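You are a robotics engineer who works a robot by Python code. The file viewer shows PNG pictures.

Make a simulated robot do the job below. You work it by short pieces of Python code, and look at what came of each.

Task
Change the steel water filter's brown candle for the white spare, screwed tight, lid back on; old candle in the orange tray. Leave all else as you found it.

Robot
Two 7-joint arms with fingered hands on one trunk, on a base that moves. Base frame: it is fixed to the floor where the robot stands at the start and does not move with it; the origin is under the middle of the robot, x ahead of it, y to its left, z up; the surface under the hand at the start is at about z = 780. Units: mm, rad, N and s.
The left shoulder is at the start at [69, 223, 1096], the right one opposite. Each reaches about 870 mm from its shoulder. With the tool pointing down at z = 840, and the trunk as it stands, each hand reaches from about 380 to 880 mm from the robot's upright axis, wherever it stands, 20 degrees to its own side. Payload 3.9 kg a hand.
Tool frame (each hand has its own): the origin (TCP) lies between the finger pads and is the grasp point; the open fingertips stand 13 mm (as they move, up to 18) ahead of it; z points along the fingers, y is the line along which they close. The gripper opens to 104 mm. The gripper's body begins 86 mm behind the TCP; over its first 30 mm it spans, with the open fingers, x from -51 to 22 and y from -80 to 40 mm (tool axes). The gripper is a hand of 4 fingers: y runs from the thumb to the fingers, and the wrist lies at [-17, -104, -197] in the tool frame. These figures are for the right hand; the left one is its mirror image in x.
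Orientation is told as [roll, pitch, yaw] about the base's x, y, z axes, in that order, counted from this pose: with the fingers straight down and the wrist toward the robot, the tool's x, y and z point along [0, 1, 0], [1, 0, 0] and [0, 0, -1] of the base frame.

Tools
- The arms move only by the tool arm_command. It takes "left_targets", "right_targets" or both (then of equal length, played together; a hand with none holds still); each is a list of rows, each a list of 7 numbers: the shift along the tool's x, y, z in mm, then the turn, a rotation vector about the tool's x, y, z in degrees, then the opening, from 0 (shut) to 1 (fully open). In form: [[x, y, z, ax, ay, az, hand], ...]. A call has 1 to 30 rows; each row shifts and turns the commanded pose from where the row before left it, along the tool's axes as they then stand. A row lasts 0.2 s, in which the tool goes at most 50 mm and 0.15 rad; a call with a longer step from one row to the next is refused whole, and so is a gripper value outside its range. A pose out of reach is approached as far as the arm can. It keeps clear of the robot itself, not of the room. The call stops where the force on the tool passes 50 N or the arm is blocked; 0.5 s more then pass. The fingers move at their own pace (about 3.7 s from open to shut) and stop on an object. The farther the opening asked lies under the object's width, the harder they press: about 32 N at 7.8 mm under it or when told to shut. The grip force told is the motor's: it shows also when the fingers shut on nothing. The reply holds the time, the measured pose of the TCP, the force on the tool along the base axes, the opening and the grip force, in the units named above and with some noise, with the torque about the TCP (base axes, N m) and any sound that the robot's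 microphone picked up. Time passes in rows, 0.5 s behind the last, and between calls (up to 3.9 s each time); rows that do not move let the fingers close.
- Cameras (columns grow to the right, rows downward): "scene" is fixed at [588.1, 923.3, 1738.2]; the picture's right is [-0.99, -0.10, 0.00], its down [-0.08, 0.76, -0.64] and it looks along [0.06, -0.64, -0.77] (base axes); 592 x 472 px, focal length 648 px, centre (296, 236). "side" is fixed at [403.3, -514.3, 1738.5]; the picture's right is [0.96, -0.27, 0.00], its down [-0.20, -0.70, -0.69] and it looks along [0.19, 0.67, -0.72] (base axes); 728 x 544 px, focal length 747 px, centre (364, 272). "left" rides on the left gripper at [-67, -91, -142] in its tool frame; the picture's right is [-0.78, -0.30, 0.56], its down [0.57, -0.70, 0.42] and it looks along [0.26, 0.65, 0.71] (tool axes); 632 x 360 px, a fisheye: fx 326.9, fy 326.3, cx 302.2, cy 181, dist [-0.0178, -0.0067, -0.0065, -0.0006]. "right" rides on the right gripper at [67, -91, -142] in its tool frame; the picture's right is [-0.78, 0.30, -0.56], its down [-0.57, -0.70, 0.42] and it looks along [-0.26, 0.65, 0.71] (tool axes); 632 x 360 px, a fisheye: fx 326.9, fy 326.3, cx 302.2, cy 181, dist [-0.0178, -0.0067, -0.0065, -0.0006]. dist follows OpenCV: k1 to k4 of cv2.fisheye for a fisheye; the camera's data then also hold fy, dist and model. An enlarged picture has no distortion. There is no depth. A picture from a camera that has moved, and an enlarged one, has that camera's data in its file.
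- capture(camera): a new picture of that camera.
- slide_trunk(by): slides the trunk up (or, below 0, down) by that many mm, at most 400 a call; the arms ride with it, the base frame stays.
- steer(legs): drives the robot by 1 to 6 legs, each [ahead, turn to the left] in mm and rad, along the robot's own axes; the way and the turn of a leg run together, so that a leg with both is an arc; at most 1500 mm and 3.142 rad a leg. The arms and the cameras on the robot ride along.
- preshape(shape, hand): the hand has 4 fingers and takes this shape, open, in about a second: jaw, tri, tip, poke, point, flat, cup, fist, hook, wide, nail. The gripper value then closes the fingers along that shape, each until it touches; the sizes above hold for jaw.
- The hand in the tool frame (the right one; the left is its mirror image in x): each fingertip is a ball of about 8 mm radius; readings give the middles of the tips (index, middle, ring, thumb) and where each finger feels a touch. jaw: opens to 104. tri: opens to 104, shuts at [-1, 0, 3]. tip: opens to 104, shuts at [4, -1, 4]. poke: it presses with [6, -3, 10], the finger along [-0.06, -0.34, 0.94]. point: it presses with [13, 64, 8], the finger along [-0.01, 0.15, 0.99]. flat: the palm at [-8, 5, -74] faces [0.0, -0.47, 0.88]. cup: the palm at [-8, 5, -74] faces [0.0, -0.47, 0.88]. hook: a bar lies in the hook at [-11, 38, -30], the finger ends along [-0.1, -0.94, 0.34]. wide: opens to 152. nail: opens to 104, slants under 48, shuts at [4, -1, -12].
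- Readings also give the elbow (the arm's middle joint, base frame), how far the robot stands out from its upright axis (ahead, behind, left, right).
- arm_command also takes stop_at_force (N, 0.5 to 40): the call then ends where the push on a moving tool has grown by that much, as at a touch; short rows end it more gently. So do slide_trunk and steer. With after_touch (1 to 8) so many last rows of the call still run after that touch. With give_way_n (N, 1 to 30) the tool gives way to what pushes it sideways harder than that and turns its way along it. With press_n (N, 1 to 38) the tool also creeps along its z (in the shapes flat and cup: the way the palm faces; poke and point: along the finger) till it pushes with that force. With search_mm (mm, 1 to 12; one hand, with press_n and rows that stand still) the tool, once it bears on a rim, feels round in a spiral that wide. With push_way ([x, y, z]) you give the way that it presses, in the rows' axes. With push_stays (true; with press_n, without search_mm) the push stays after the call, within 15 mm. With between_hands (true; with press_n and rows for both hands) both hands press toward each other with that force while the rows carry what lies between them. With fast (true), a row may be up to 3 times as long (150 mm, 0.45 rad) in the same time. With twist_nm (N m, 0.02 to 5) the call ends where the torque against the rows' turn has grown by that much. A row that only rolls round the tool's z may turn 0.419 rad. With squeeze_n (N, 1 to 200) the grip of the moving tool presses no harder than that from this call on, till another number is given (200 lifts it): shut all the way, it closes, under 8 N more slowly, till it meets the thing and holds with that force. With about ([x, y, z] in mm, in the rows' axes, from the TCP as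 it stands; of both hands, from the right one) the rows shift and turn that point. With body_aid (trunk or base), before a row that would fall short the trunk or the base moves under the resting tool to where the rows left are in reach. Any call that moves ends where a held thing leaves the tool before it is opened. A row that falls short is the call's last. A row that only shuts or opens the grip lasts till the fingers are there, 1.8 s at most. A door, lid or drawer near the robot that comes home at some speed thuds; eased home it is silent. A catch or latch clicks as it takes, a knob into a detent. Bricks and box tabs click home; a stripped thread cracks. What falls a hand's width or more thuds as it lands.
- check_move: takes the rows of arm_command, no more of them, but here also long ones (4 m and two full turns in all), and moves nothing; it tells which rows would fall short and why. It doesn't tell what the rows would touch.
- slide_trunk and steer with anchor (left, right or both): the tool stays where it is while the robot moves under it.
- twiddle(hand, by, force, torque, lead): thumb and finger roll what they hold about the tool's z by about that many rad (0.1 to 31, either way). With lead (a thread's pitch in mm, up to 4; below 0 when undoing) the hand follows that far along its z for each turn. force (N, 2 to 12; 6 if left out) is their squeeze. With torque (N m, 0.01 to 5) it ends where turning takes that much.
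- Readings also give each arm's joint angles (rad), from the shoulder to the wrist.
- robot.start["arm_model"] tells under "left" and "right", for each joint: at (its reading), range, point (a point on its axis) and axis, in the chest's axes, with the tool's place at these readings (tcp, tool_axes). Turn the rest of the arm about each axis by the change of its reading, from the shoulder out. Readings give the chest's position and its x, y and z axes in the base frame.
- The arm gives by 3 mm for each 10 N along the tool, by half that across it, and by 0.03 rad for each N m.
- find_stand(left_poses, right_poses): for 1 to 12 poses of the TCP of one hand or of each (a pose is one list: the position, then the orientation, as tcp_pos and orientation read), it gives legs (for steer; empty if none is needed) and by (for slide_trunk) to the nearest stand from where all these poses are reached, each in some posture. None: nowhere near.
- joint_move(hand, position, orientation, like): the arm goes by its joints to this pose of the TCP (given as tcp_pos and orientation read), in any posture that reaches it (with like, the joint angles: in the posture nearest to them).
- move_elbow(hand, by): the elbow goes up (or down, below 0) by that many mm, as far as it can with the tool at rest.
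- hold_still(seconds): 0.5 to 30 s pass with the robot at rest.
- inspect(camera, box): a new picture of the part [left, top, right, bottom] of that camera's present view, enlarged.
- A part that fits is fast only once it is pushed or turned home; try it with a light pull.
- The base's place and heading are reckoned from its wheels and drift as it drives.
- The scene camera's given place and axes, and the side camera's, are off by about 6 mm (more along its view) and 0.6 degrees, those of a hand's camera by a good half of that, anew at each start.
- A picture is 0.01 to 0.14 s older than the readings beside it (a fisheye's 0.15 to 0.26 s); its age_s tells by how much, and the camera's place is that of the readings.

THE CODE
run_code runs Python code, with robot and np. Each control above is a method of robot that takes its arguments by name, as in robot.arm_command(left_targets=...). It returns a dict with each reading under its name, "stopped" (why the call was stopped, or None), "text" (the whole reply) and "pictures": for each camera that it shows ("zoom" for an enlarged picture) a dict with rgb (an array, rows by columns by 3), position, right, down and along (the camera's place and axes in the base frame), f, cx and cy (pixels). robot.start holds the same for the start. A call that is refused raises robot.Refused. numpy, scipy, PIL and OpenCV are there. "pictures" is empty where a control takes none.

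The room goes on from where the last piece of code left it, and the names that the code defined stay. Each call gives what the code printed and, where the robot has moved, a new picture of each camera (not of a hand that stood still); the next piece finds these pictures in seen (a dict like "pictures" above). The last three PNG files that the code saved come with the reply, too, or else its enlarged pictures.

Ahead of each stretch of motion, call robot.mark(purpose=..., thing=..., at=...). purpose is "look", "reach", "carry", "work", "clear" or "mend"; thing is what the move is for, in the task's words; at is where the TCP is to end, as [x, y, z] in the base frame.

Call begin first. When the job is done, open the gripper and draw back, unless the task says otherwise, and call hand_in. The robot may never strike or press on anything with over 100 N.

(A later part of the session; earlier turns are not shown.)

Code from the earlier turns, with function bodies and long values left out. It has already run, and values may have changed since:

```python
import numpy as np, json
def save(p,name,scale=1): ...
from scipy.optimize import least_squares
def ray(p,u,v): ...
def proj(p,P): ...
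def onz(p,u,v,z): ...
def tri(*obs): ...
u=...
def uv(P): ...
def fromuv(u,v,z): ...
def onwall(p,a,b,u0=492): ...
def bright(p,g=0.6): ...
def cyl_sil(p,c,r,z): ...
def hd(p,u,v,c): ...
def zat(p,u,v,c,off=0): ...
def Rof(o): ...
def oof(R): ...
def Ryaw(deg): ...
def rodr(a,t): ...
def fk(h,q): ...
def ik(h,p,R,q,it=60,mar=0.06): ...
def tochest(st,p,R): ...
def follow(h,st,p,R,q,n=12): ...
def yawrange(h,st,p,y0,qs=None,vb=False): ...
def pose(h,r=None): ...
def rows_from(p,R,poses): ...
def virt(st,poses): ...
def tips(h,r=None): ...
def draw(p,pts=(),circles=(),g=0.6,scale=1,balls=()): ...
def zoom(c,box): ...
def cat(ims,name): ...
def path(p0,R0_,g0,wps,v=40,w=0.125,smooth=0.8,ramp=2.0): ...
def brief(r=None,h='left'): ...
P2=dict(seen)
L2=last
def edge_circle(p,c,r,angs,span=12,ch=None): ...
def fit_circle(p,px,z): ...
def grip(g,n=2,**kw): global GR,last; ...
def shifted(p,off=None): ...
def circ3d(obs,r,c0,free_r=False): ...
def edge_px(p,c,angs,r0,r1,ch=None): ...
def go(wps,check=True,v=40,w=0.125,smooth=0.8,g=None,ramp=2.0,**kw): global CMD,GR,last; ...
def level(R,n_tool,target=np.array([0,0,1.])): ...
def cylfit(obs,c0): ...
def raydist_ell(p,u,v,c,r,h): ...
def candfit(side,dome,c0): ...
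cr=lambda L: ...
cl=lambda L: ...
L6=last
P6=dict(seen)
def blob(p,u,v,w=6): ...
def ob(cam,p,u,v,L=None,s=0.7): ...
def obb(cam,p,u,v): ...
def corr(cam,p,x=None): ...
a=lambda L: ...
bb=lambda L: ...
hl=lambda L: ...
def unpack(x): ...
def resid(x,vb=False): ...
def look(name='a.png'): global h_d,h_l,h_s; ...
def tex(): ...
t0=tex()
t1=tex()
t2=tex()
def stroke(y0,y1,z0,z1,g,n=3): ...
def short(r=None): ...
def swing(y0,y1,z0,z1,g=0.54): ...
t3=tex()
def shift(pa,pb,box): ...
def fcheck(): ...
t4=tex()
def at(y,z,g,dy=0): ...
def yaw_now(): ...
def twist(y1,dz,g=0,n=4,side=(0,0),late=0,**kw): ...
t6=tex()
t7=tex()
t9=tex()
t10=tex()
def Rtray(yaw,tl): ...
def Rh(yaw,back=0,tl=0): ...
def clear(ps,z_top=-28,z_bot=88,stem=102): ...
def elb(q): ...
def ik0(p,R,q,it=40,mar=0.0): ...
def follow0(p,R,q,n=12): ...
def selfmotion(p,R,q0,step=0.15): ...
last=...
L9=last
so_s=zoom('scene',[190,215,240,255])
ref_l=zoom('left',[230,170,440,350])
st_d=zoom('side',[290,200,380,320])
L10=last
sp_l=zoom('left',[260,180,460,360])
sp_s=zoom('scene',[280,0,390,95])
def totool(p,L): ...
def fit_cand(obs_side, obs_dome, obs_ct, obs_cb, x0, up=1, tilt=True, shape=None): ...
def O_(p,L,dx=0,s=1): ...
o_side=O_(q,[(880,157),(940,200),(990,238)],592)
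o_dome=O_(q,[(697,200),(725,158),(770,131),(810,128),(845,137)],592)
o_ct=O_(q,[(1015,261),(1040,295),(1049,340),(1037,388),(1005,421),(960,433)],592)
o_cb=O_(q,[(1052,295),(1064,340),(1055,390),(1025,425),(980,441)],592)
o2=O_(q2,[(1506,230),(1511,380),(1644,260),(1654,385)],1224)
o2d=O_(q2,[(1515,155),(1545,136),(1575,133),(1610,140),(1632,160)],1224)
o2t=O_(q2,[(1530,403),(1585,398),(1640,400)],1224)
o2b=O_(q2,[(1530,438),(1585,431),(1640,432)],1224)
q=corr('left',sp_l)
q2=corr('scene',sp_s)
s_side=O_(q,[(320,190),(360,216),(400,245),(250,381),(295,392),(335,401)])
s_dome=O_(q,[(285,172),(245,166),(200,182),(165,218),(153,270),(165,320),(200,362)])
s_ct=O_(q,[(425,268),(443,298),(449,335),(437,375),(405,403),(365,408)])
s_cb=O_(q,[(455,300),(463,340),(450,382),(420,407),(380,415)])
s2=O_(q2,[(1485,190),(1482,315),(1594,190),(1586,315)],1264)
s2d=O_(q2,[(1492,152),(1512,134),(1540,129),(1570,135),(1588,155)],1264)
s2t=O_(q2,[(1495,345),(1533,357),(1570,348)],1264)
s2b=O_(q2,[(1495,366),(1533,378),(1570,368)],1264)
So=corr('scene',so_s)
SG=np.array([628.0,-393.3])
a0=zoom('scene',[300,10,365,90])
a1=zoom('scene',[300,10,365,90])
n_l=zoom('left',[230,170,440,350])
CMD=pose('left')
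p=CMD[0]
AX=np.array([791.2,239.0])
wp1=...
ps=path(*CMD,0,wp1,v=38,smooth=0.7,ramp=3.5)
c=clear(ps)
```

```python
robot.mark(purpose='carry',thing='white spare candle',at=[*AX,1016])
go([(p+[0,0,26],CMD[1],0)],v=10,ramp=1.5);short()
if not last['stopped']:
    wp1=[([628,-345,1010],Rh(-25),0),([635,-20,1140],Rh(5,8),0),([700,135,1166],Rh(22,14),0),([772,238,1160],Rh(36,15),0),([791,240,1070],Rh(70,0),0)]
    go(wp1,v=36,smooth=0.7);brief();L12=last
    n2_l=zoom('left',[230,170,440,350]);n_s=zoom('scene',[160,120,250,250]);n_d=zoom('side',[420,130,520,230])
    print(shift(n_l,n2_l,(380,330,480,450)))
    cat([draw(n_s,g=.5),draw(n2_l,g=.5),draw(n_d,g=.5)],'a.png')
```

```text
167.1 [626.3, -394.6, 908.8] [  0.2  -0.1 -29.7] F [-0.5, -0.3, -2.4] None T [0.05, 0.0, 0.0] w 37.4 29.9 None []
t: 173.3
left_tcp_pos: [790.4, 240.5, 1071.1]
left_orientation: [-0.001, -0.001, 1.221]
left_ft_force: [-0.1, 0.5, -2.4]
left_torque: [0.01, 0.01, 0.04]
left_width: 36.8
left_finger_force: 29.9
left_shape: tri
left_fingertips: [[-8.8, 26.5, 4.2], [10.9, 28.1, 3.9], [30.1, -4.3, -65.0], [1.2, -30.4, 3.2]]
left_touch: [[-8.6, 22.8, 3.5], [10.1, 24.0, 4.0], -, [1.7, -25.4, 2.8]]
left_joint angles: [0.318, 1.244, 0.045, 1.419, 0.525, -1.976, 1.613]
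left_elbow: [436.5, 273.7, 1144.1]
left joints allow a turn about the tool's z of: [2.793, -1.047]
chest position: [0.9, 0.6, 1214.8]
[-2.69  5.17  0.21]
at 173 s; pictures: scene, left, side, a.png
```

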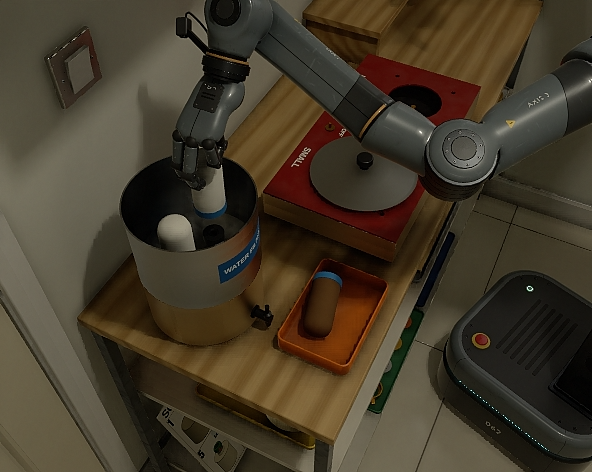

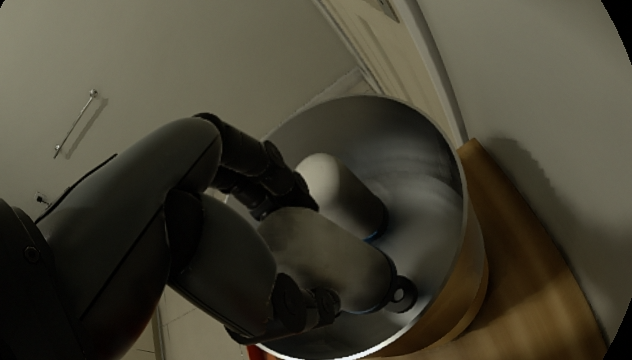

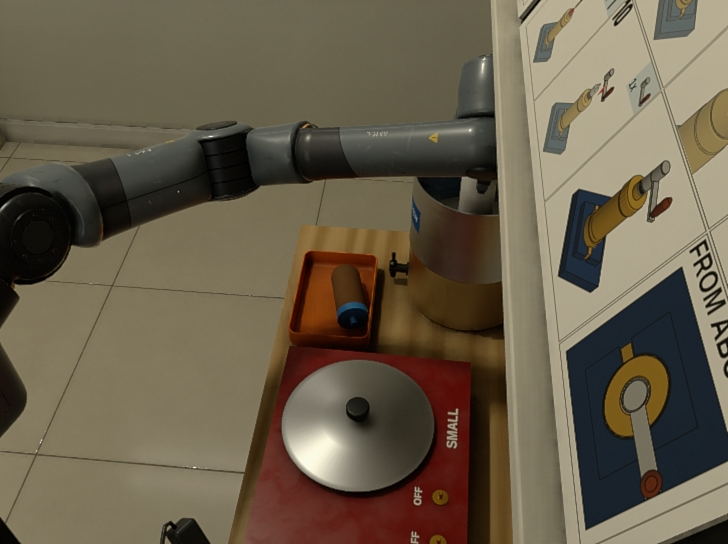

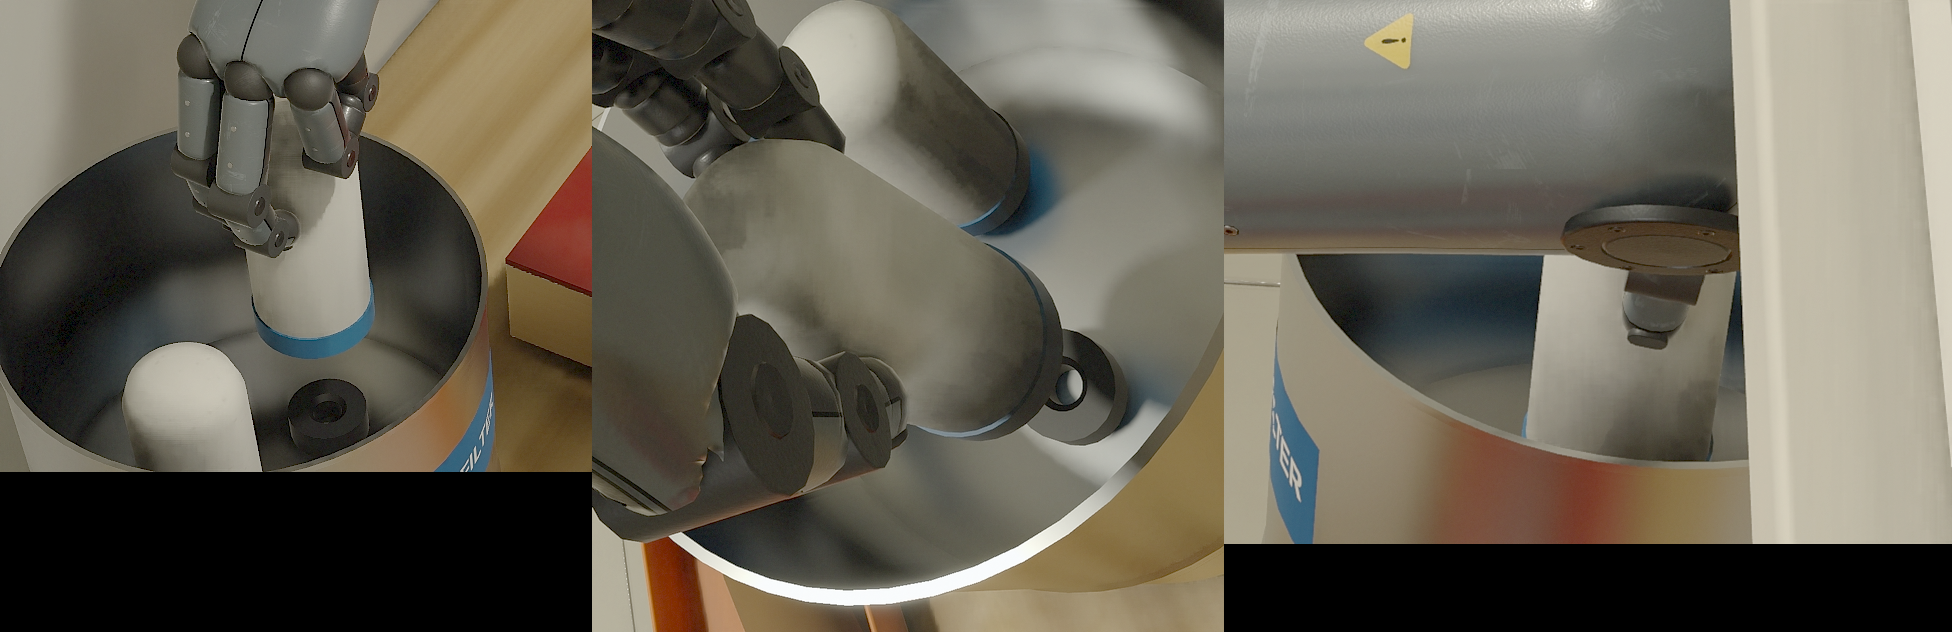

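```python
m_s=zoom('scene',[185,190,240,250]);m_l=zoom('left',[325,235,430,330])
cat([draw(m_s,g=.45,scale=1.35),draw(m_l,g=.4)],'a.png')
Ls=corr('left',n2_l);Ss=corr('scene',n_s);Ds=corr('side',n_d)
print('socket',tri((So,279.5,206.5),(Ls,1064-592,383)))
n_side=O_(Ls,[(880,177),(930,208),(975,237)],592)+O_(Ss,[(248,265),(252,300),(361,180),(370,275)])+O_(Ds,[(1542,270),(1528,410),(1732,290),(1712,440)],1224)
n_dome=O_(Ls,[(695,190),(720,160),(760,141),(800,140),(835,150)],592)
n_ct=O_(Ls,[(1010,262),(1035,292),(1045,335),(1036,382),(1005,417),(960,431)],592)+O_(Ss,[(265,322),(290,336),(320,338),(350,325),(367,303)])
n_cb=O_(Ls,[(1050,295),(1063,340),(1055,390),(1025,425),(980,441)],592)+O_(Ss,[(268,345),(293,357),(323,358),(354,345),(371,325)])
print(fit_cand(n_side,n_dome,n_ct,n_cb,[791,240,985],1,True))
```

```text
socket (array([793.1, 238.8, 917.9]), [0.7, 0.7])
(array([791.698, 241.087, 985.182,  -0.02 ,   0.03 , 108.71 ,  14.665]), np.float64(1.48))
at 173 s; pictures: a.png
```

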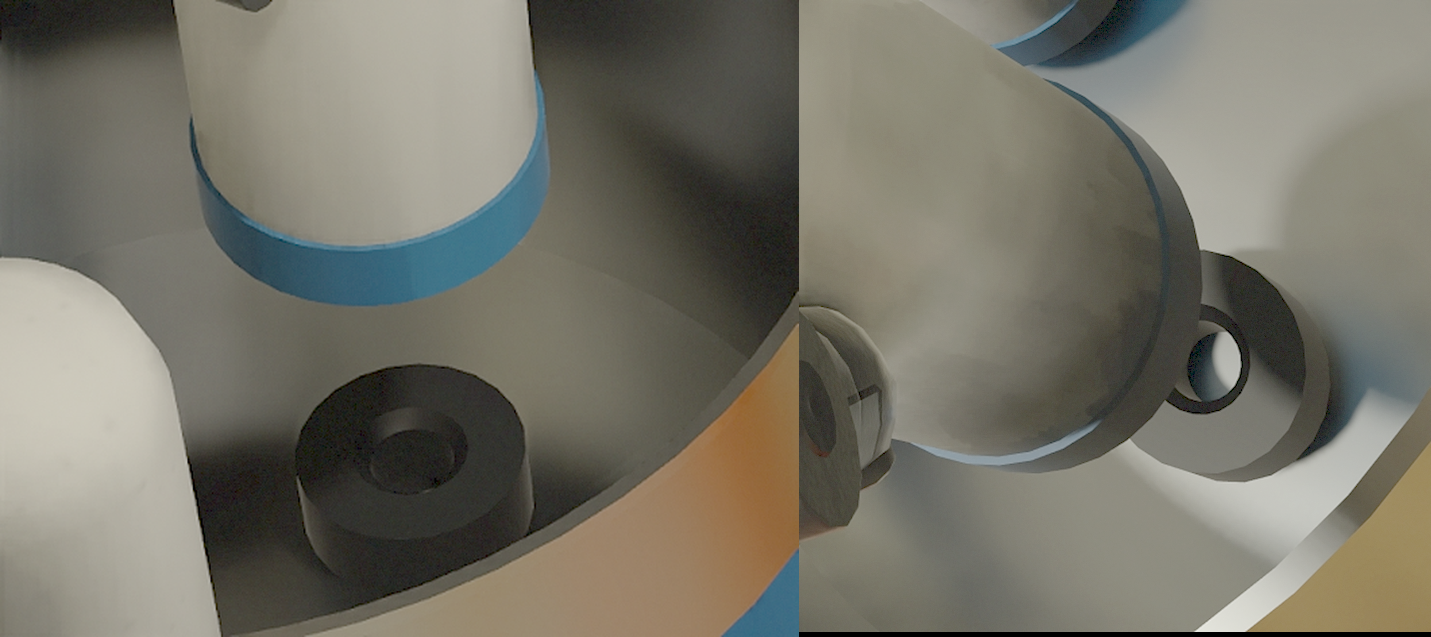

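```python
Ms=corr('scene',m_s);Ml=corr('left',m_l)
def hcirc(groups,x0):
    # groups: (obs, dz index or 0, radius index)
    def f(x):
        return [np.linalg.norm(onz(p,u,v,x[2]+(x[iz] if iz else 0))[:2]-x[:2])-x[ir] for obs,iz,ir in groups for p,u,v in obs]
    s=least_squares(f,x0);return s.x.round(2),np.abs(s.fun).max().round(2)
so=O_(Ms,[(297,465),(310,415),(360,376),(420,364),(480,378),(520,420),(522,462),(490,508),(430,537),(370,538),(318,508)],0,1.35)+O_(Ml,[(1230,256),(1270,285),(1298,325),(1306,370),(1297,418),(1272,455),(1225,474),(1180,470),(1145,452)],799)
si=O_(Ms,[(356,455),(375,420),(415,406),(455,420),(467,448),(448,481),(405,494),(368,482)],0,1.35)+O_(Ml,[(1210,307),(1238,325),(1250,360),(1240,395),(1205,414),(1175,407)],799)
sk=hcirc([(so,0,3),(si,0,4)],[792,239,918,18,9]);print('socket',sk)
cb=O_(Ms,[(207,228),(240,268),(300,297),(370,306),(440,294),(500,260),(540,208)],0,1.35)+O_(Ml,[(1150,145),(1185,200),(1201,275),(1195,335),(1165,402),(1110,452),(1040,471)],799)
ct=O_(Ms,[(205,175),(240,213),(295,239),(360,247),(430,236),(490,202),(528,155)],0,1.35)+O_(Ml,[(1085,102),(1125,145),(1153,205),(1162,270),(1150,335),(1115,400),(1060,443),(1000,456),(940,452)],799)
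ck=hcirc([(cb,0,3),(ct,5,4)],[792,239,985,26,25,12]);print('collar',ck)
P,R=pose('left');print('collar in tool',R.T@(ck[0][:3]-P),'cam',totool(m_l,last)['position'])
```

```text
socket (array([792.66, 239.13, 918.68,  17.92,   8.83]), np.float64(0.64))
collar (array([791.46, 241.86, 985.13,  26.02,  25.22,  12.01]), np.float64(1.02))
collar in tool [-0.444  1.555 85.972] cam [ -69.012  -90.015 -143.621]
at 173 s; pictures: none, as the robot has not moved
```

```python
CMD=pose('left');AX=np.array([791.6,239.0]);TO=np.array([-0.2,0.7,0])
robot.mark(purpose='carry',thing='white spare candle',at=[*AX,1014])
go([at(110,1024,0)],v=15,w=0.11);short()
u0=tex()
if not last['stopped']:
    CMD=pose('left')
    go([at(110,1020,0),at(110,1008,0)],v=2,ramp=1,stop_at_force=4);brief()
u1=tex();cat([draw(t10,g=.45),draw(u0,g=.45),draw(u1,g=.45)],'a.png')
```

```text
175.4 [793.2, 238.4, 1023.4] [ -0.1  -0.2 109.9] F [0.1, -0.1, -1.5] None T [0.0, -0.02, -0.02] w 36.8 30.2 None []
STOPPED stopped in row 7 (left hand): the force on the tool changed by as much as was asked; the commanded pose now lies on the row's line, as far along as the tool got
t: 177.3
left_tcp_pos: [793.0, 238.9, 1014.2]
left_orientation: [0.0, 0.005, 1.921]
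left_ft_force: [1.8, 0.8, -2.8]
left_torque: [-0.04, 0.0, 0.0]
left_width: 36.8
left_finger_force: 30.2
left_shape: tri
left_fingertips: [[-8.7, 28.7, 3.6], [10.9, 28.1, 3.9], [30.1, -4.3, -65.0], [0.4, -29.8, 3.4]]
left_touch: [[-8.4, 22.4, 4.4], [10.0, 24.5, 4.0], -, [1.0, -25.2, 3.6]]
left_joint angles: [0.801, 1.375, -0.785, 1.04, 1.098, -1.998, 2.358]
left_elbow: [473.0, 232.3, 1207.7]
left joints allow a turn about the tool's z of: [1.92, -0.349]
chest position: [0.7, 0.3, 1214.8]
stopped in row 7 (left hand): the force on the tool changed by as much as was asked; the commanded pose now lies on the row's line, as far along as the tool got
at 177 s; pictures: scene, left, side, a.png
```

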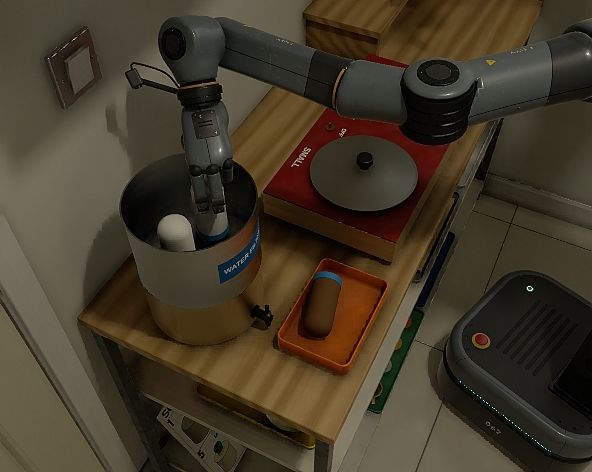

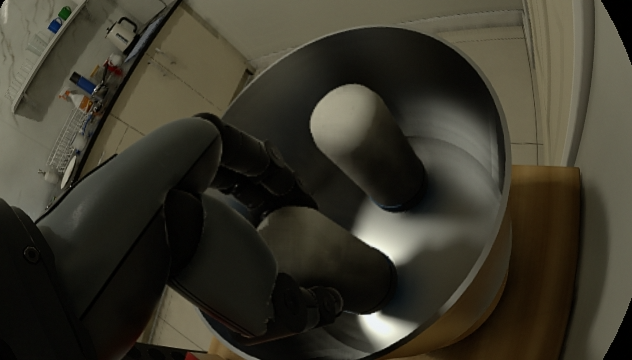

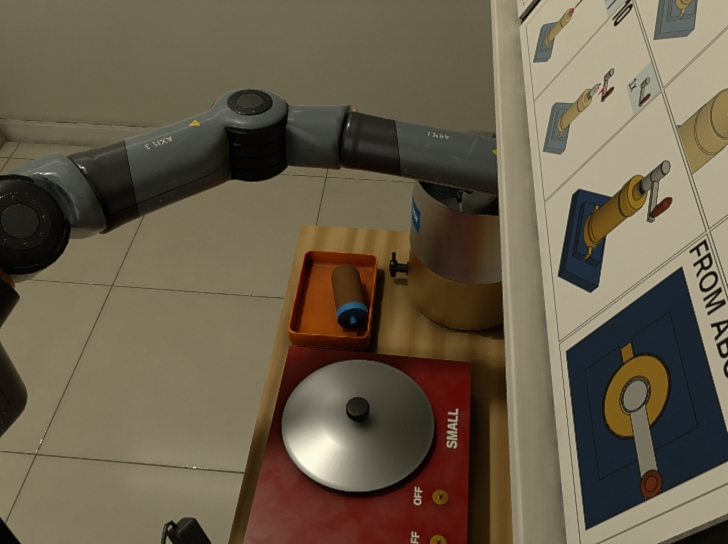

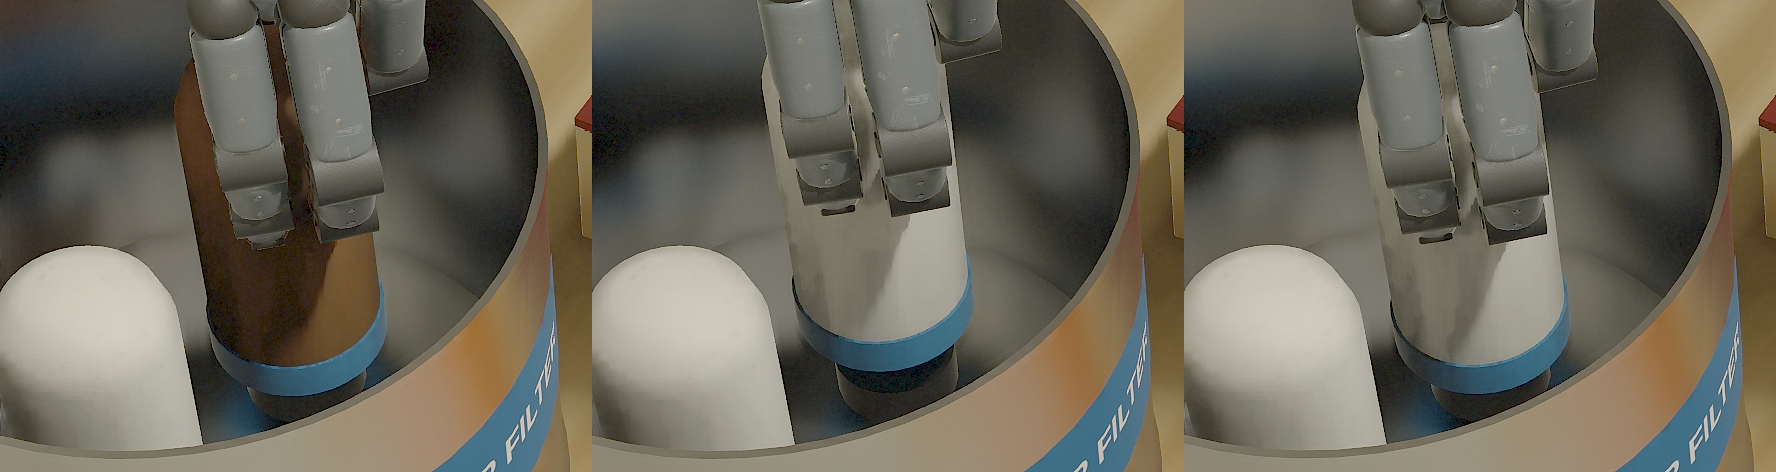

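```python
AX=np.array([792.6,238.9])
robot.mark(purpose='work',thing='white spare candle',at=[*AX,1005])
def twist(y1,dz,g=0,n=4,side=(0,0),late=0,early=0,**kw):
    p,R=CMD;a=np.radians(y1-yaw_now());c=np.array([*AX,p[2]])
    w=[(c+rodr([0,0,1],a*s)@(p-c)+[side[0]*s,side[1]*s,dz*s+early+(late if s==1 else 0)],rodr([0,0,1],a*s)@R,g) for s in np.linspace(0,1,n+1)[1:]]
    return go(w,**kw)
twist(-30,-2.0,n=6,early=-1.8,side=(-1,0.5),w=0.10,twist_nm=0.3);brief()
u2=tex();cat([draw(u1,g=.45),draw(u2,g=.45)],'a.png');fcheck()
def collar_y(p):
    im=np.asarray(p['rgb'],float)[330:440,280:310].mean(1);b=im[:,2]-im[:,0];h=(b.max()+np.median(b[:15]))/2;i=np.where(b>h)[0][0]
    return round(330+i-(b[i]-h)/(b[i]-b[i-1]),1)
print([collar_y(x) for x in (t0,t1,t2,t3,t4,t6,t7,t9,t10,u1,u2)])
```

```text
t: 183.1
left_tcp_pos: [790.2, 237.4, 1012.2]
left_orientation: [0.002, 0.003, -0.525]
left_ft_force: [3.4, -2.9, 1.0]
left_torque: [0.01, -0.04, -0.01]
left_width: 36.7
left_finger_force: 30.3
left_shape: tri
left_fingertips: [[-8.7, 28.7, 3.6], [11.3, 29.3, 4.7], [30.1, -4.3, -65.0], [0.7, -29.2, 2.2]]
left_touch: [[-8.8, 22.9, 4.1], [9.5, 23.8, 4.4], -, [0.7, -23.4, 2.8]]
left_joint angles: [0.56, 2.042, -1.049, 1.489, 2.307, -0.581, -0.351]
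left_elbow: [378.2, 321.7, 1332.2]
left joints allow a turn about the tool's z of: [1.047, 0.0]
chest position: [0.9, -1.2, 1215.8]
label [-0.09 -0.69  0.98]; tap [-0.23 -0.62  0.98]; rim [-0.01 -0.18  0.99]; corner [ 0.01 -0.    1.  ]; stove [ 0.01 -0.    0.97]; 
[np.float64(384.8), np.float64(384.0), np.float64(382.4), np.float64(378.5), np.float64(375.8), np.float64(373.2), np.float64(370.7), np.float64(368.1), np.float64(365.8), np.float64(363.6), np.float64(366.2)]
at 183 s; pictures: scene, left, side, a.png
```

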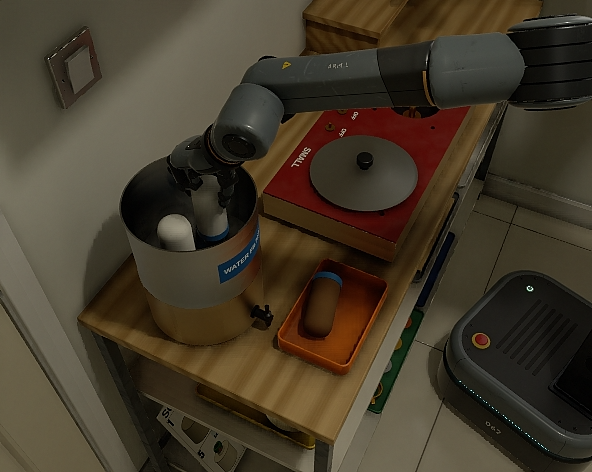

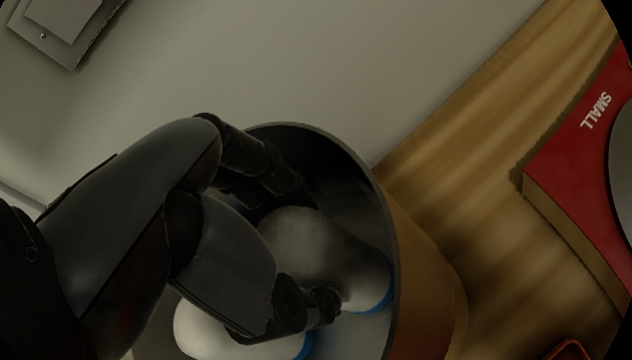

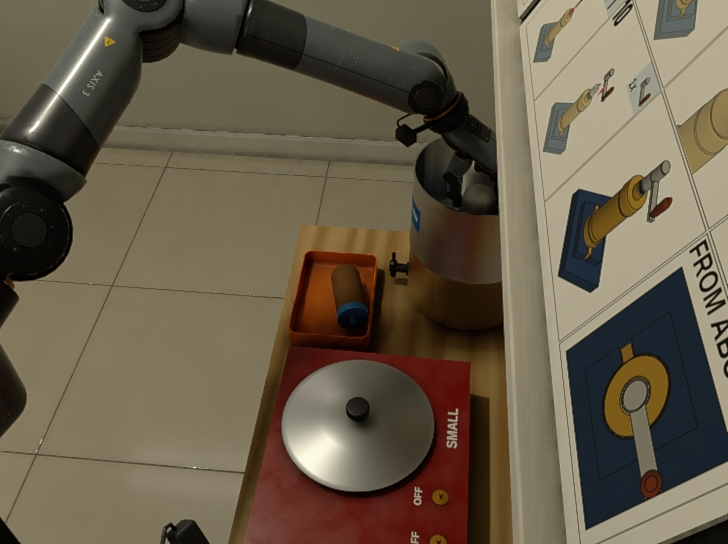

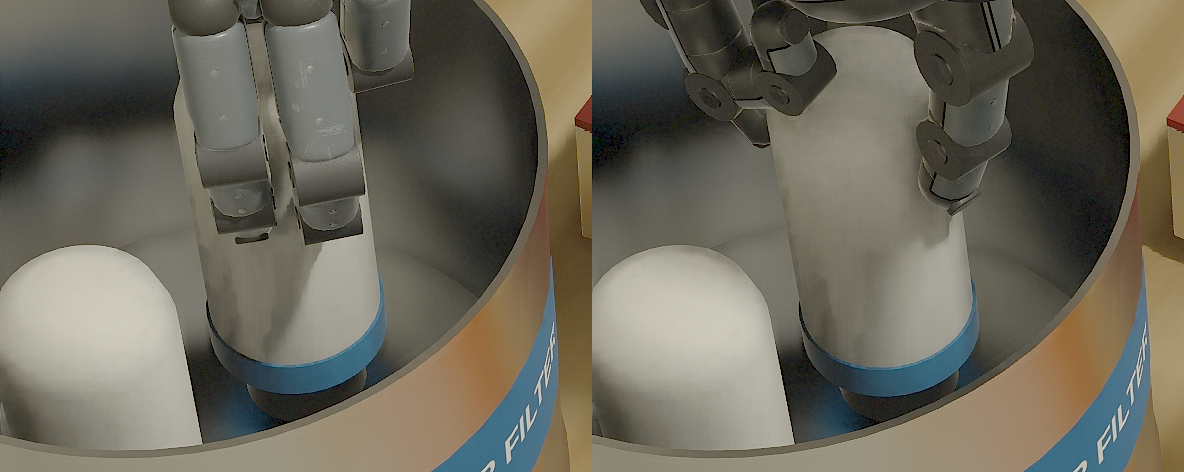

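```python
AX=np.array([791.5,238.6]);TO=np.array([-0.5,0,0]);turned=140;zt=1012.0
def cw_stroke(y1=-30,y0=112,nm=0.3,**kw):
    global CMD,turned,zt
    swing(yaw_now(),y0,zt,zt+0.8)
    if last['stopped']: return False
    grip(0,3);short();CMD=pose('left')
    twist(y1,-2.0,n=4,side=(-0.5,0),w=0.11,twist_nm=nm,**kw);short()
    turned+=y0-np.degrees(last['left_orientation'][2]);zt-=1.2
    global u;u=tex();print('turned',round(turned),'collar',collar_y(u));fcheck()
    return not last['stopped'] and np.linalg.norm(last['left_ft_force'])<9
for i in range(3):
    if not cw_stroke(): break
cat([draw(t0,g=.45),draw(u,g=.45)],'a.png')
```

```text
185.3 [789.8, 237.2, 1011.7] [  0.2   0.2 -30. ] F [-0.4, -0.7, -0.2] [-0.19, -0.84, -0.49] T [0.0, -0.01, 0.0] w 56.7 0.1 None []
190.0 [788.9, 238.6, 1013.5] [ -0.2  -0.1 112.2] F [0.6, 0.0, -0.2] None T [-0.01, 0.0, 0.0] w 56.6 0.0 None []
191.8 [789.3, 238.2, 1013.4] [ -0.2  -0.1 112.2] F [0.2, -1.0, 0.4] [0.25, -0.26, 0.11] T [-0.03, -0.05, -0.01] w 36.2 30.0 None []
197.2 [792.7, 240.5, 1012.1] [ -0.3  -0.3 -30. ] F [2.1, 2.9, 3.4] None T [0.0, 0.06, -0.02] w 36.0 29.7 None []
turned 282 collar 368.9
label [-0.08 -0.68  0.98]; tap [-0.23 -0.6   0.98]; rim [-0.01 -0.19  0.98]; corner [-0.01  0.02  1.  ]; stove [-0.01 -0.01  0.98]; 
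199.3 [792.8, 240.2, 1012.5] [ -0.3  -0.2 -29.9] F [-0.6, 0.4, -0.2] [0.47, 1.07, 0.86] T [0.03, 0.0, 0.01] w 56.9 0.0 None []
203.8 [790.7, 236.6, 1011.1] [  0.2   0.  112.1] F [0.6, 0.8, 0.2] None T [-0.02, 0.03, -0.04] w 56.9 0.0 None []
205.5 [790.6, 236.9, 1010.8] [  0.1   0.  112. ] F [-0.5, 0.3, -0.8] [-0.36, 0.61, -0.03] T [-0.01, -0.03, 0.04] w 37.1 30.5 None []
210.8 [791.1, 241.0, 1008.8] [  0.   -0.2 -30. ] F [1.5, 1.1, 1.5] None T [0.02, 0.01, 0.03] w 36.5 29.5 None []
turned 424 collar 371.4
label [-0.07 -0.69  0.98]; tap [-0.22 -0.62  0.98]; rim [ 0.01 -0.21  0.98]; corner [0.   0.01 1.  ]; stove [-0.03 -0.01  0.99]; 
212.1 [789.9, 240.2, 1008.8] [  0.   -0.1 -30. ] F [-0.7, -0.7, -0.1] [1.36, 0.49, 0.47] T [-0.02, -0.04, 0.02] w 56.2 0.1 None []
216.6 [791.1, 238.5, 1009.7] [ -0.2  -0.1 112.1] F [-0.1, -0.6, -0.9] None T [0.0, 0.0, -0.03] w 56.2 0.0 None []
218.5 [791.5, 238.0, 1009.5] [ -0.2   0.1 112. ] F [0.0, -0.8, -0.4] [0.38, -0.22, 0.06] T [-0.06, -0.03, -0.01] w 38.1 21.0 None []
223.8 [790.8, 238.1, 1009.1] [ -0.2  -0.1 -30.1] F [3.8, 0.1, 2.8] None T [-0.03, -0.05, 0.01] w 36.4 30.0 None []
turned 566 collar 374.0
label [-0.05 -0.68  0.98]; tap [-0.2  -0.62  0.98]; rim [ 0.04 -0.24  0.98]; corner [0.01 0.01 1.  ]; stove [-0.03 -0.02  0.99];
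at 224 s; pictures: scene, left, side, a.png
```

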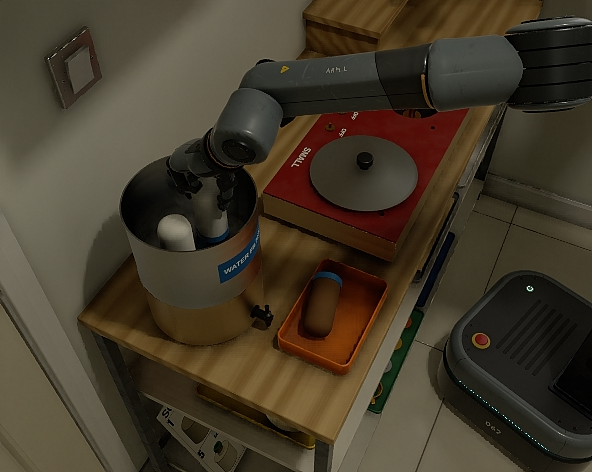

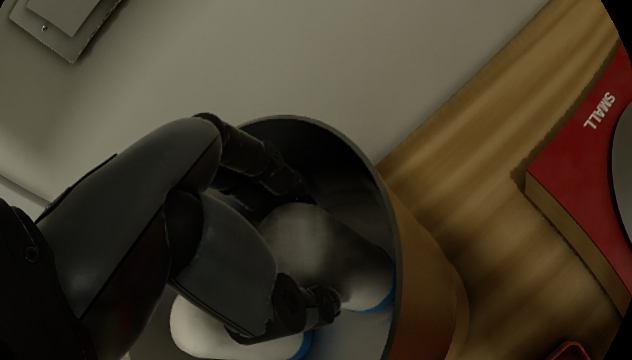

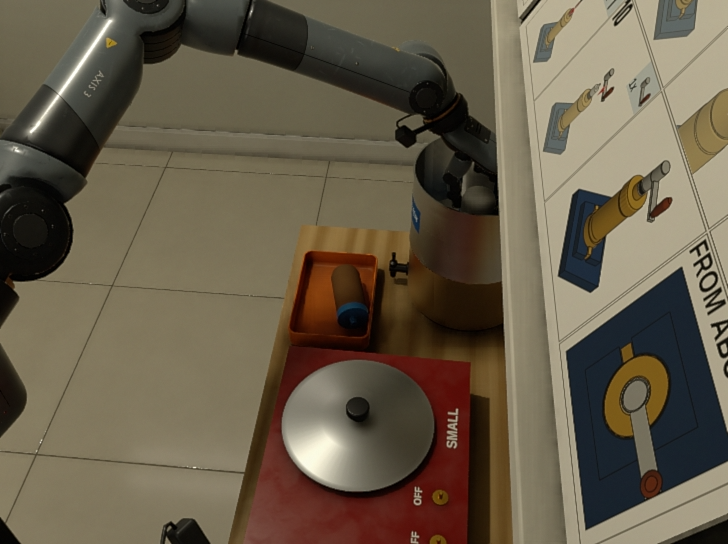

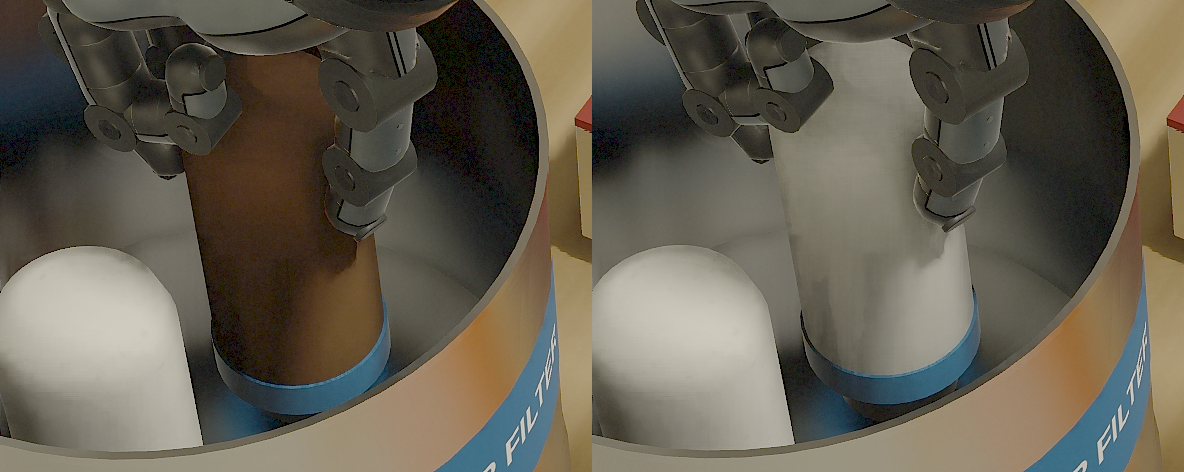

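```python
for i in range(3):
    if not cw_stroke(): break
cat([draw(t0,g=.45),draw(u,g=.45)],'a.png')
```

```text
225.2 [790.0, 239.7, 1007.3] [ -0.3   0.2 -30. ] F [0.1, 0.5, -0.2] [1.55, 0.02, 1.25] T [0.0, 0.02, -0.03] w 56.9 0.1 None []
229.6 [791.1, 239.3, 1011.3] [  0.2  -0.2 112.1] F [0.2, 0.7, 0.0] None T [-0.03, 0.03, 0.03] w 55.9 0.0 None []
231.4 [790.6, 239.4, 1010.1] [  0.1  -0.1 112. ] F [0.6, 0.0, -0.8] [0.17, 0.03, 0.23] T [-0.01, -0.03, 0.04] w 36.1 29.7 None []
236.7 [791.9, 237.9, 1009.0] [  0.2  -0.5 -29.8] F [3.4, 1.1, 3.8] None T [0.0, 0.07, 0.03] w 35.8 30.6 None []
turned 708 collar 376.8
label [-0.02 -0.66  0.98]; tap [-0.18 -0.63  0.98]; rim [ 0.08 -0.27  0.98]; corner [0.01 0.   1.  ]; stove [-0.03 -0.02  0.99]; 
239.0 [792.0, 238.1, 1008.7] [  0.2  -0.4 -29.8] F [0.2, 0.5, -1.1] [0.4, -0.19, 0.72] T [-0.02, 0.01, -0.01] w 56.3 0.0 None []
243.5 [791.0, 238.4, 1008.2] [ -0.1   0.1 112.4] F [0.3, 1.2, 0.3] None T [-0.03, 0.02, -0.01] w 56.3 0.1 None []
245.2 [791.1, 237.4, 1006.0] [ -0.1   0.1 112.2] F [0.8, -0.9, 1.0] [0.37, -0.08, 0.26] T [0.0, -0.04, 0.02] w 37.4 30.3 None []
250.6 [790.5, 239.6, 1006.2] [  0.    0.  -30.1] F [2.6, -2.9, 0.7] None T [-0.01, -0.02, 0.01] w 36.5 29.7 None []
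turned 850 collar 379.4
label [-0.01 -0.63  0.98]; tap [-0.18 -0.58  0.98]; rim [ 0.08 -0.27  0.98]; corner [0.   0.02 1.  ]; stove [0.02 0.   1.  ]; 
252.1 [789.9, 241.8, 1005.0] [ -0.1   0.1 -29.8] F [0.3, 0.6, 0.3] [1.04, -1.06, 0.43] T [-0.01, 0.0, -0.01] w 57.4 0.0 None []
256.8 [790.0, 237.9, 1006.9] [  0.1  -0.2 112.1] F [0.9, -1.2, 0.6] None T [0.0, 0.03, -0.01] w 57.1 0.0 None []
259.5 [789.9, 238.1, 1006.8] [  0.1  -0.2 112.1] F [2.1, 2.2, 0.5] [0.31, 0.89, 0.21] T [-0.01, 0.01, -0.01] w 37.2 29.6 None []
264.8 [792.8, 238.6, 1004.7] [ -0.1  -0.2 -30.1] F [-0.9, -2.3, 1.8] None T [-0.02, -0.01, 0.07] w 34.8 29.7 None []
turned 992 collar 382.0
label [-0.01 -0.62  0.98]; tap [-0.16 -0.59  0.98]; rim [ 0.09 -0.27  0.98]; corner [-0.    0.02  1.  ]; stove [-0.03 -0.01  0.99];
at 265 s; pictures: scene, left, side, a.png
```

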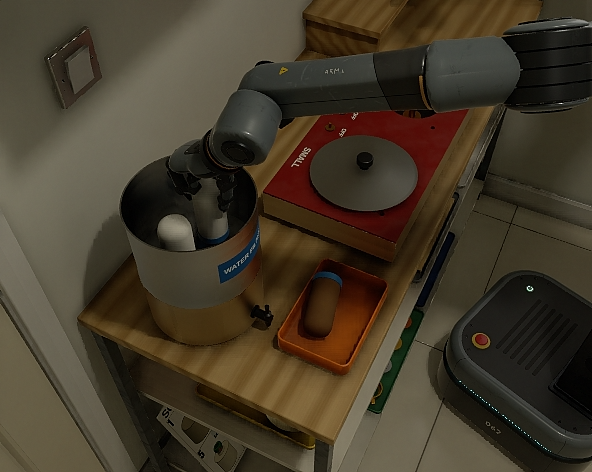

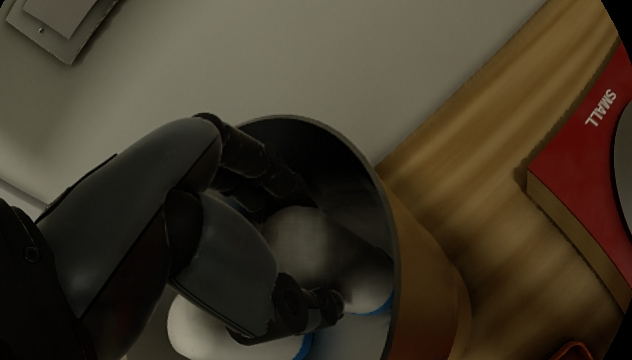

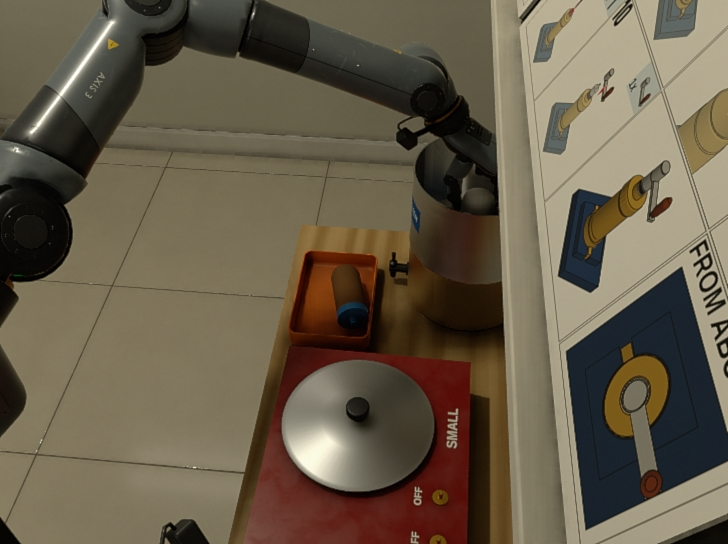

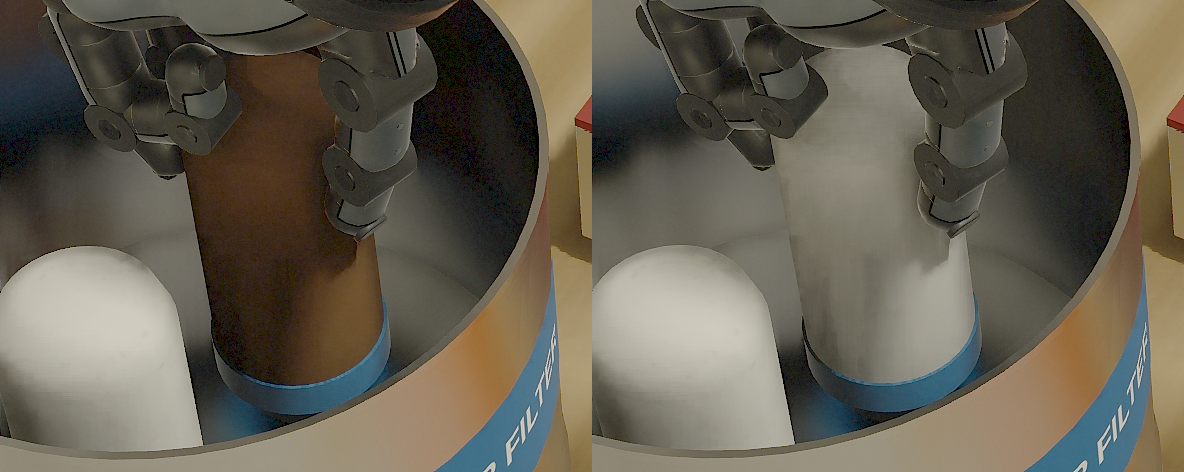

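```python
swing(yaw_now(),112,zt,zt+0.8)
if not last['stopped']:
    grip(0,4);short();CMD=pose('left');y_start=yaw_now()
    twist(-30,-2.0,n=4,side=(-0.5,0),w=0.089,twist_nm=0.3);brief()
    u=tex();print('turned',round(turned+y_start-np.degrees(last['left_orientation'][2])),'collar',collar_y(u));fcheck()
cat([draw(t0,g=.45),draw(u,g=.45)],'a.png')
```

```text
266.1 [794.2, 240.1, 1004.2] [  0.1  -0.1 -30. ] F [0.0, 0.0, 0.6] [-0.28, -1.2, 0.32] T [-0.02, 0.01, -0.04] w 57.1 0.1 None []
270.7 [792.1, 239.1, 1005.4] [  0.2  -0.1 112.1] F [0.2, -0.1, 0.2] None T [0.0, -0.01, -0.01] w 57.0 0.0 None []
272.5 [792.2, 239.6, 1005.1] [  0.2  -0.1 112. ] F [0.6, 1.3, 0.1] [-0.15, 0.65, 0.05] T [-0.03, 0.03, -0.01] w 36.9 20.8 None []
STOPPED stopped in row 20 (left hand): the torque grew by the amount asked; the commanded pose is now the measured one
t: 277.6
left_tcp_pos: [791.8, 238.2, 1004.0]
left_orientation: [0.008, -0.005, 0.416]
left_ft_force: [2.5, 0.3, -0.6]
left_torque: [0.07, 0.01, 0.24]
left_width: 35.5
left_finger_force: 29.9
left_shape: tri
left_fingertips: [[-9.0, 26.4, 4.0], [11.9, 26.9, 4.1], [29.9, -4.3, -63.7], [-0.8, -29.8, 3.8]]
left_touch: [[-8.2, 23.3, 3.8], [9.3, 23.5, 4.1], -, [-0.6, -25.0, 2.3]]
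left_joint angles: [0.187, 2.068, -0.77, 1.744, 1.244, -0.763, 1.489]
left_elbow: [381.2, 314.0, 1340.4]
left joints allow a turn about the tool's z of: [0.524, -1.92]
chest position: [0.5, 0.1, 1216.5]
stopped in row 20 (left hand): the torque grew by the amount asked; the commanded pose is now the measured one
turned 1080 collar 383.6
label [ 0.   -0.63  0.98]; tap [-0.16 -0.59  0.98]; rim [ 0.1  -0.4   0.97]; corner [0.   0.02 1.  ]; stove [ 0.   -0.    0.99];
at 278 s; pictures: scene, left, side, a.png
```

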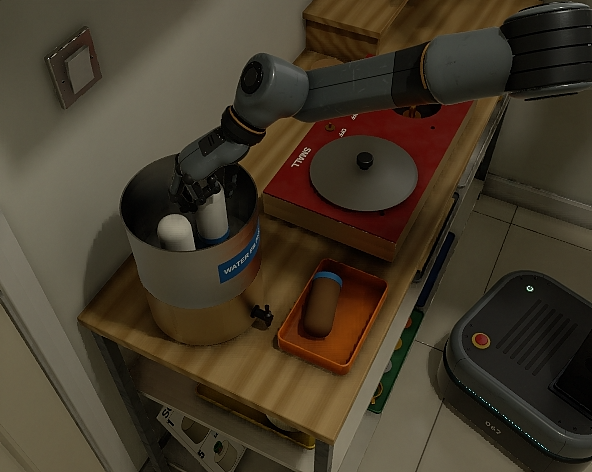

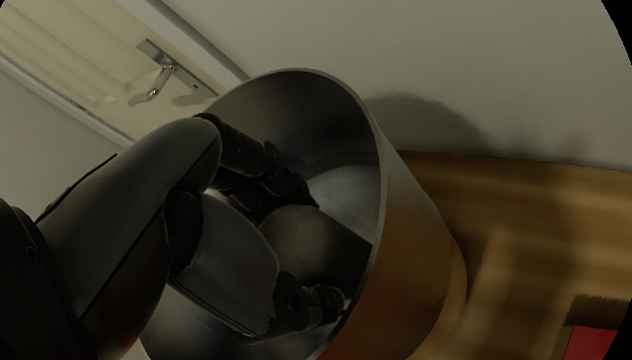

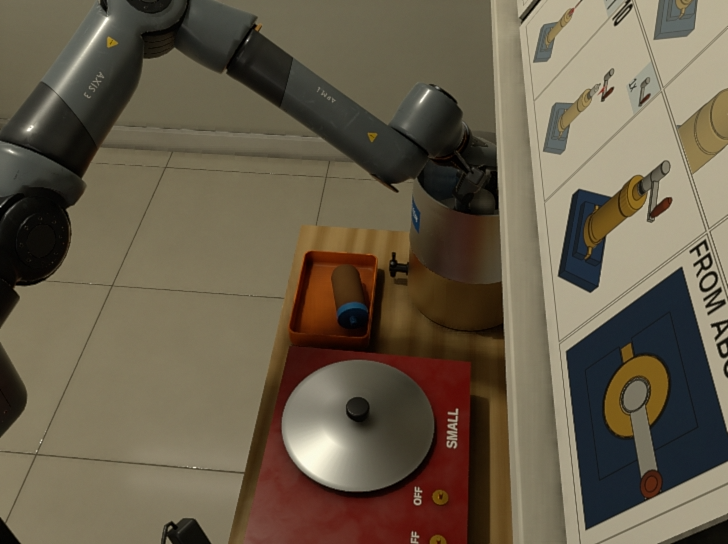

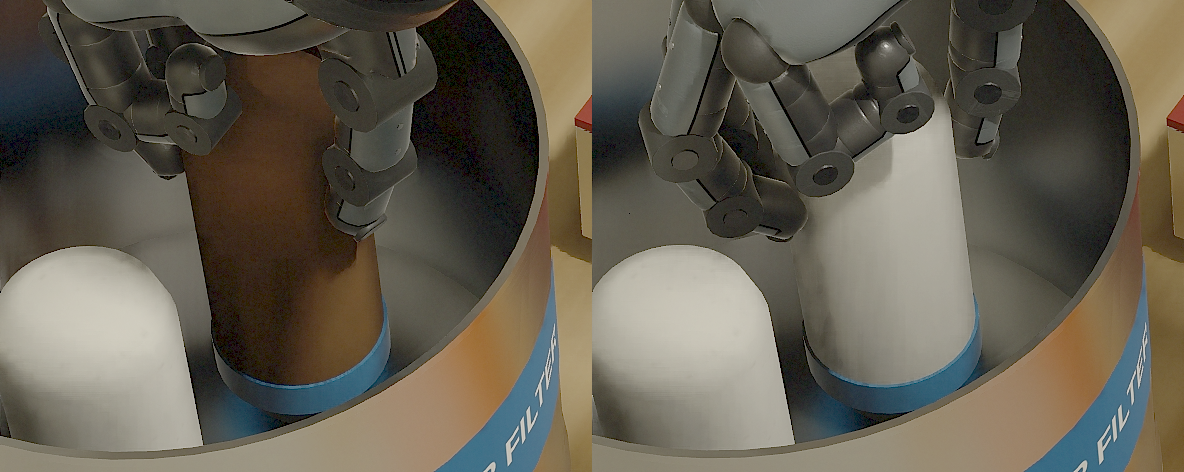

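```python
ya=yaw_now()
twist(ya-25,-0.3,n=1,w=0.025,ramp=1,twist_nm=0.3);brief()
u=tex();print('more',ya-np.degrees(last['left_orientation'][2]),'collar',collar_y(u));fcheck()
```

```text
STOPPED stopped in row 4 (left hand): the torque grew by the amount asked; the commanded pose is now the measured one
t: 278.8
left_tcp_pos: [791.8, 238.6, 1004.0]
left_orientation: [0.009, -0.005, 0.385]
left_ft_force: [1.6, 0.4, 0.5]
left_torque: [0.03, 0.03, 0.5]
left_width: 35.5
left_finger_force: 30.4
left_shape: tri
left_fingertips: [[-9.0, 26.4, 4.0], [11.9, 26.9, 4.1], [29.9, -4.3, -63.7], [-2.0, -30.5, 2.7]]
left_touch: [[-7.8, 23.6, 3.5], [8.2, 23.0, 3.7], -, [-1.2, -24.7, 2.7]]
left_joint angles: [0.187, 2.072, -0.775, 1.74, 1.251, -0.74, 1.459]
left_elbow: [381.2, 314.0, 1340.4]
left joints allow a turn about the tool's z of: [0.349, -1.92]
chest position: [0.4, 0.0, 1215.9]
stopped in row 4 (left hand): the torque grew by the amount asked; the commanded pose is now the measured one
more 1.77616916490555 collar 383.6
label [-0.   -0.62  0.98]; tap [-0.16 -0.58  0.98]; rim [ 0.1  -0.39  0.97]; corner [ 0.01 -0.    1.  ]; stove [-0.   -0.    0.99];
at 279 s; pictures: scene, side, 286_zoom.png, 287_zoom.png
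```

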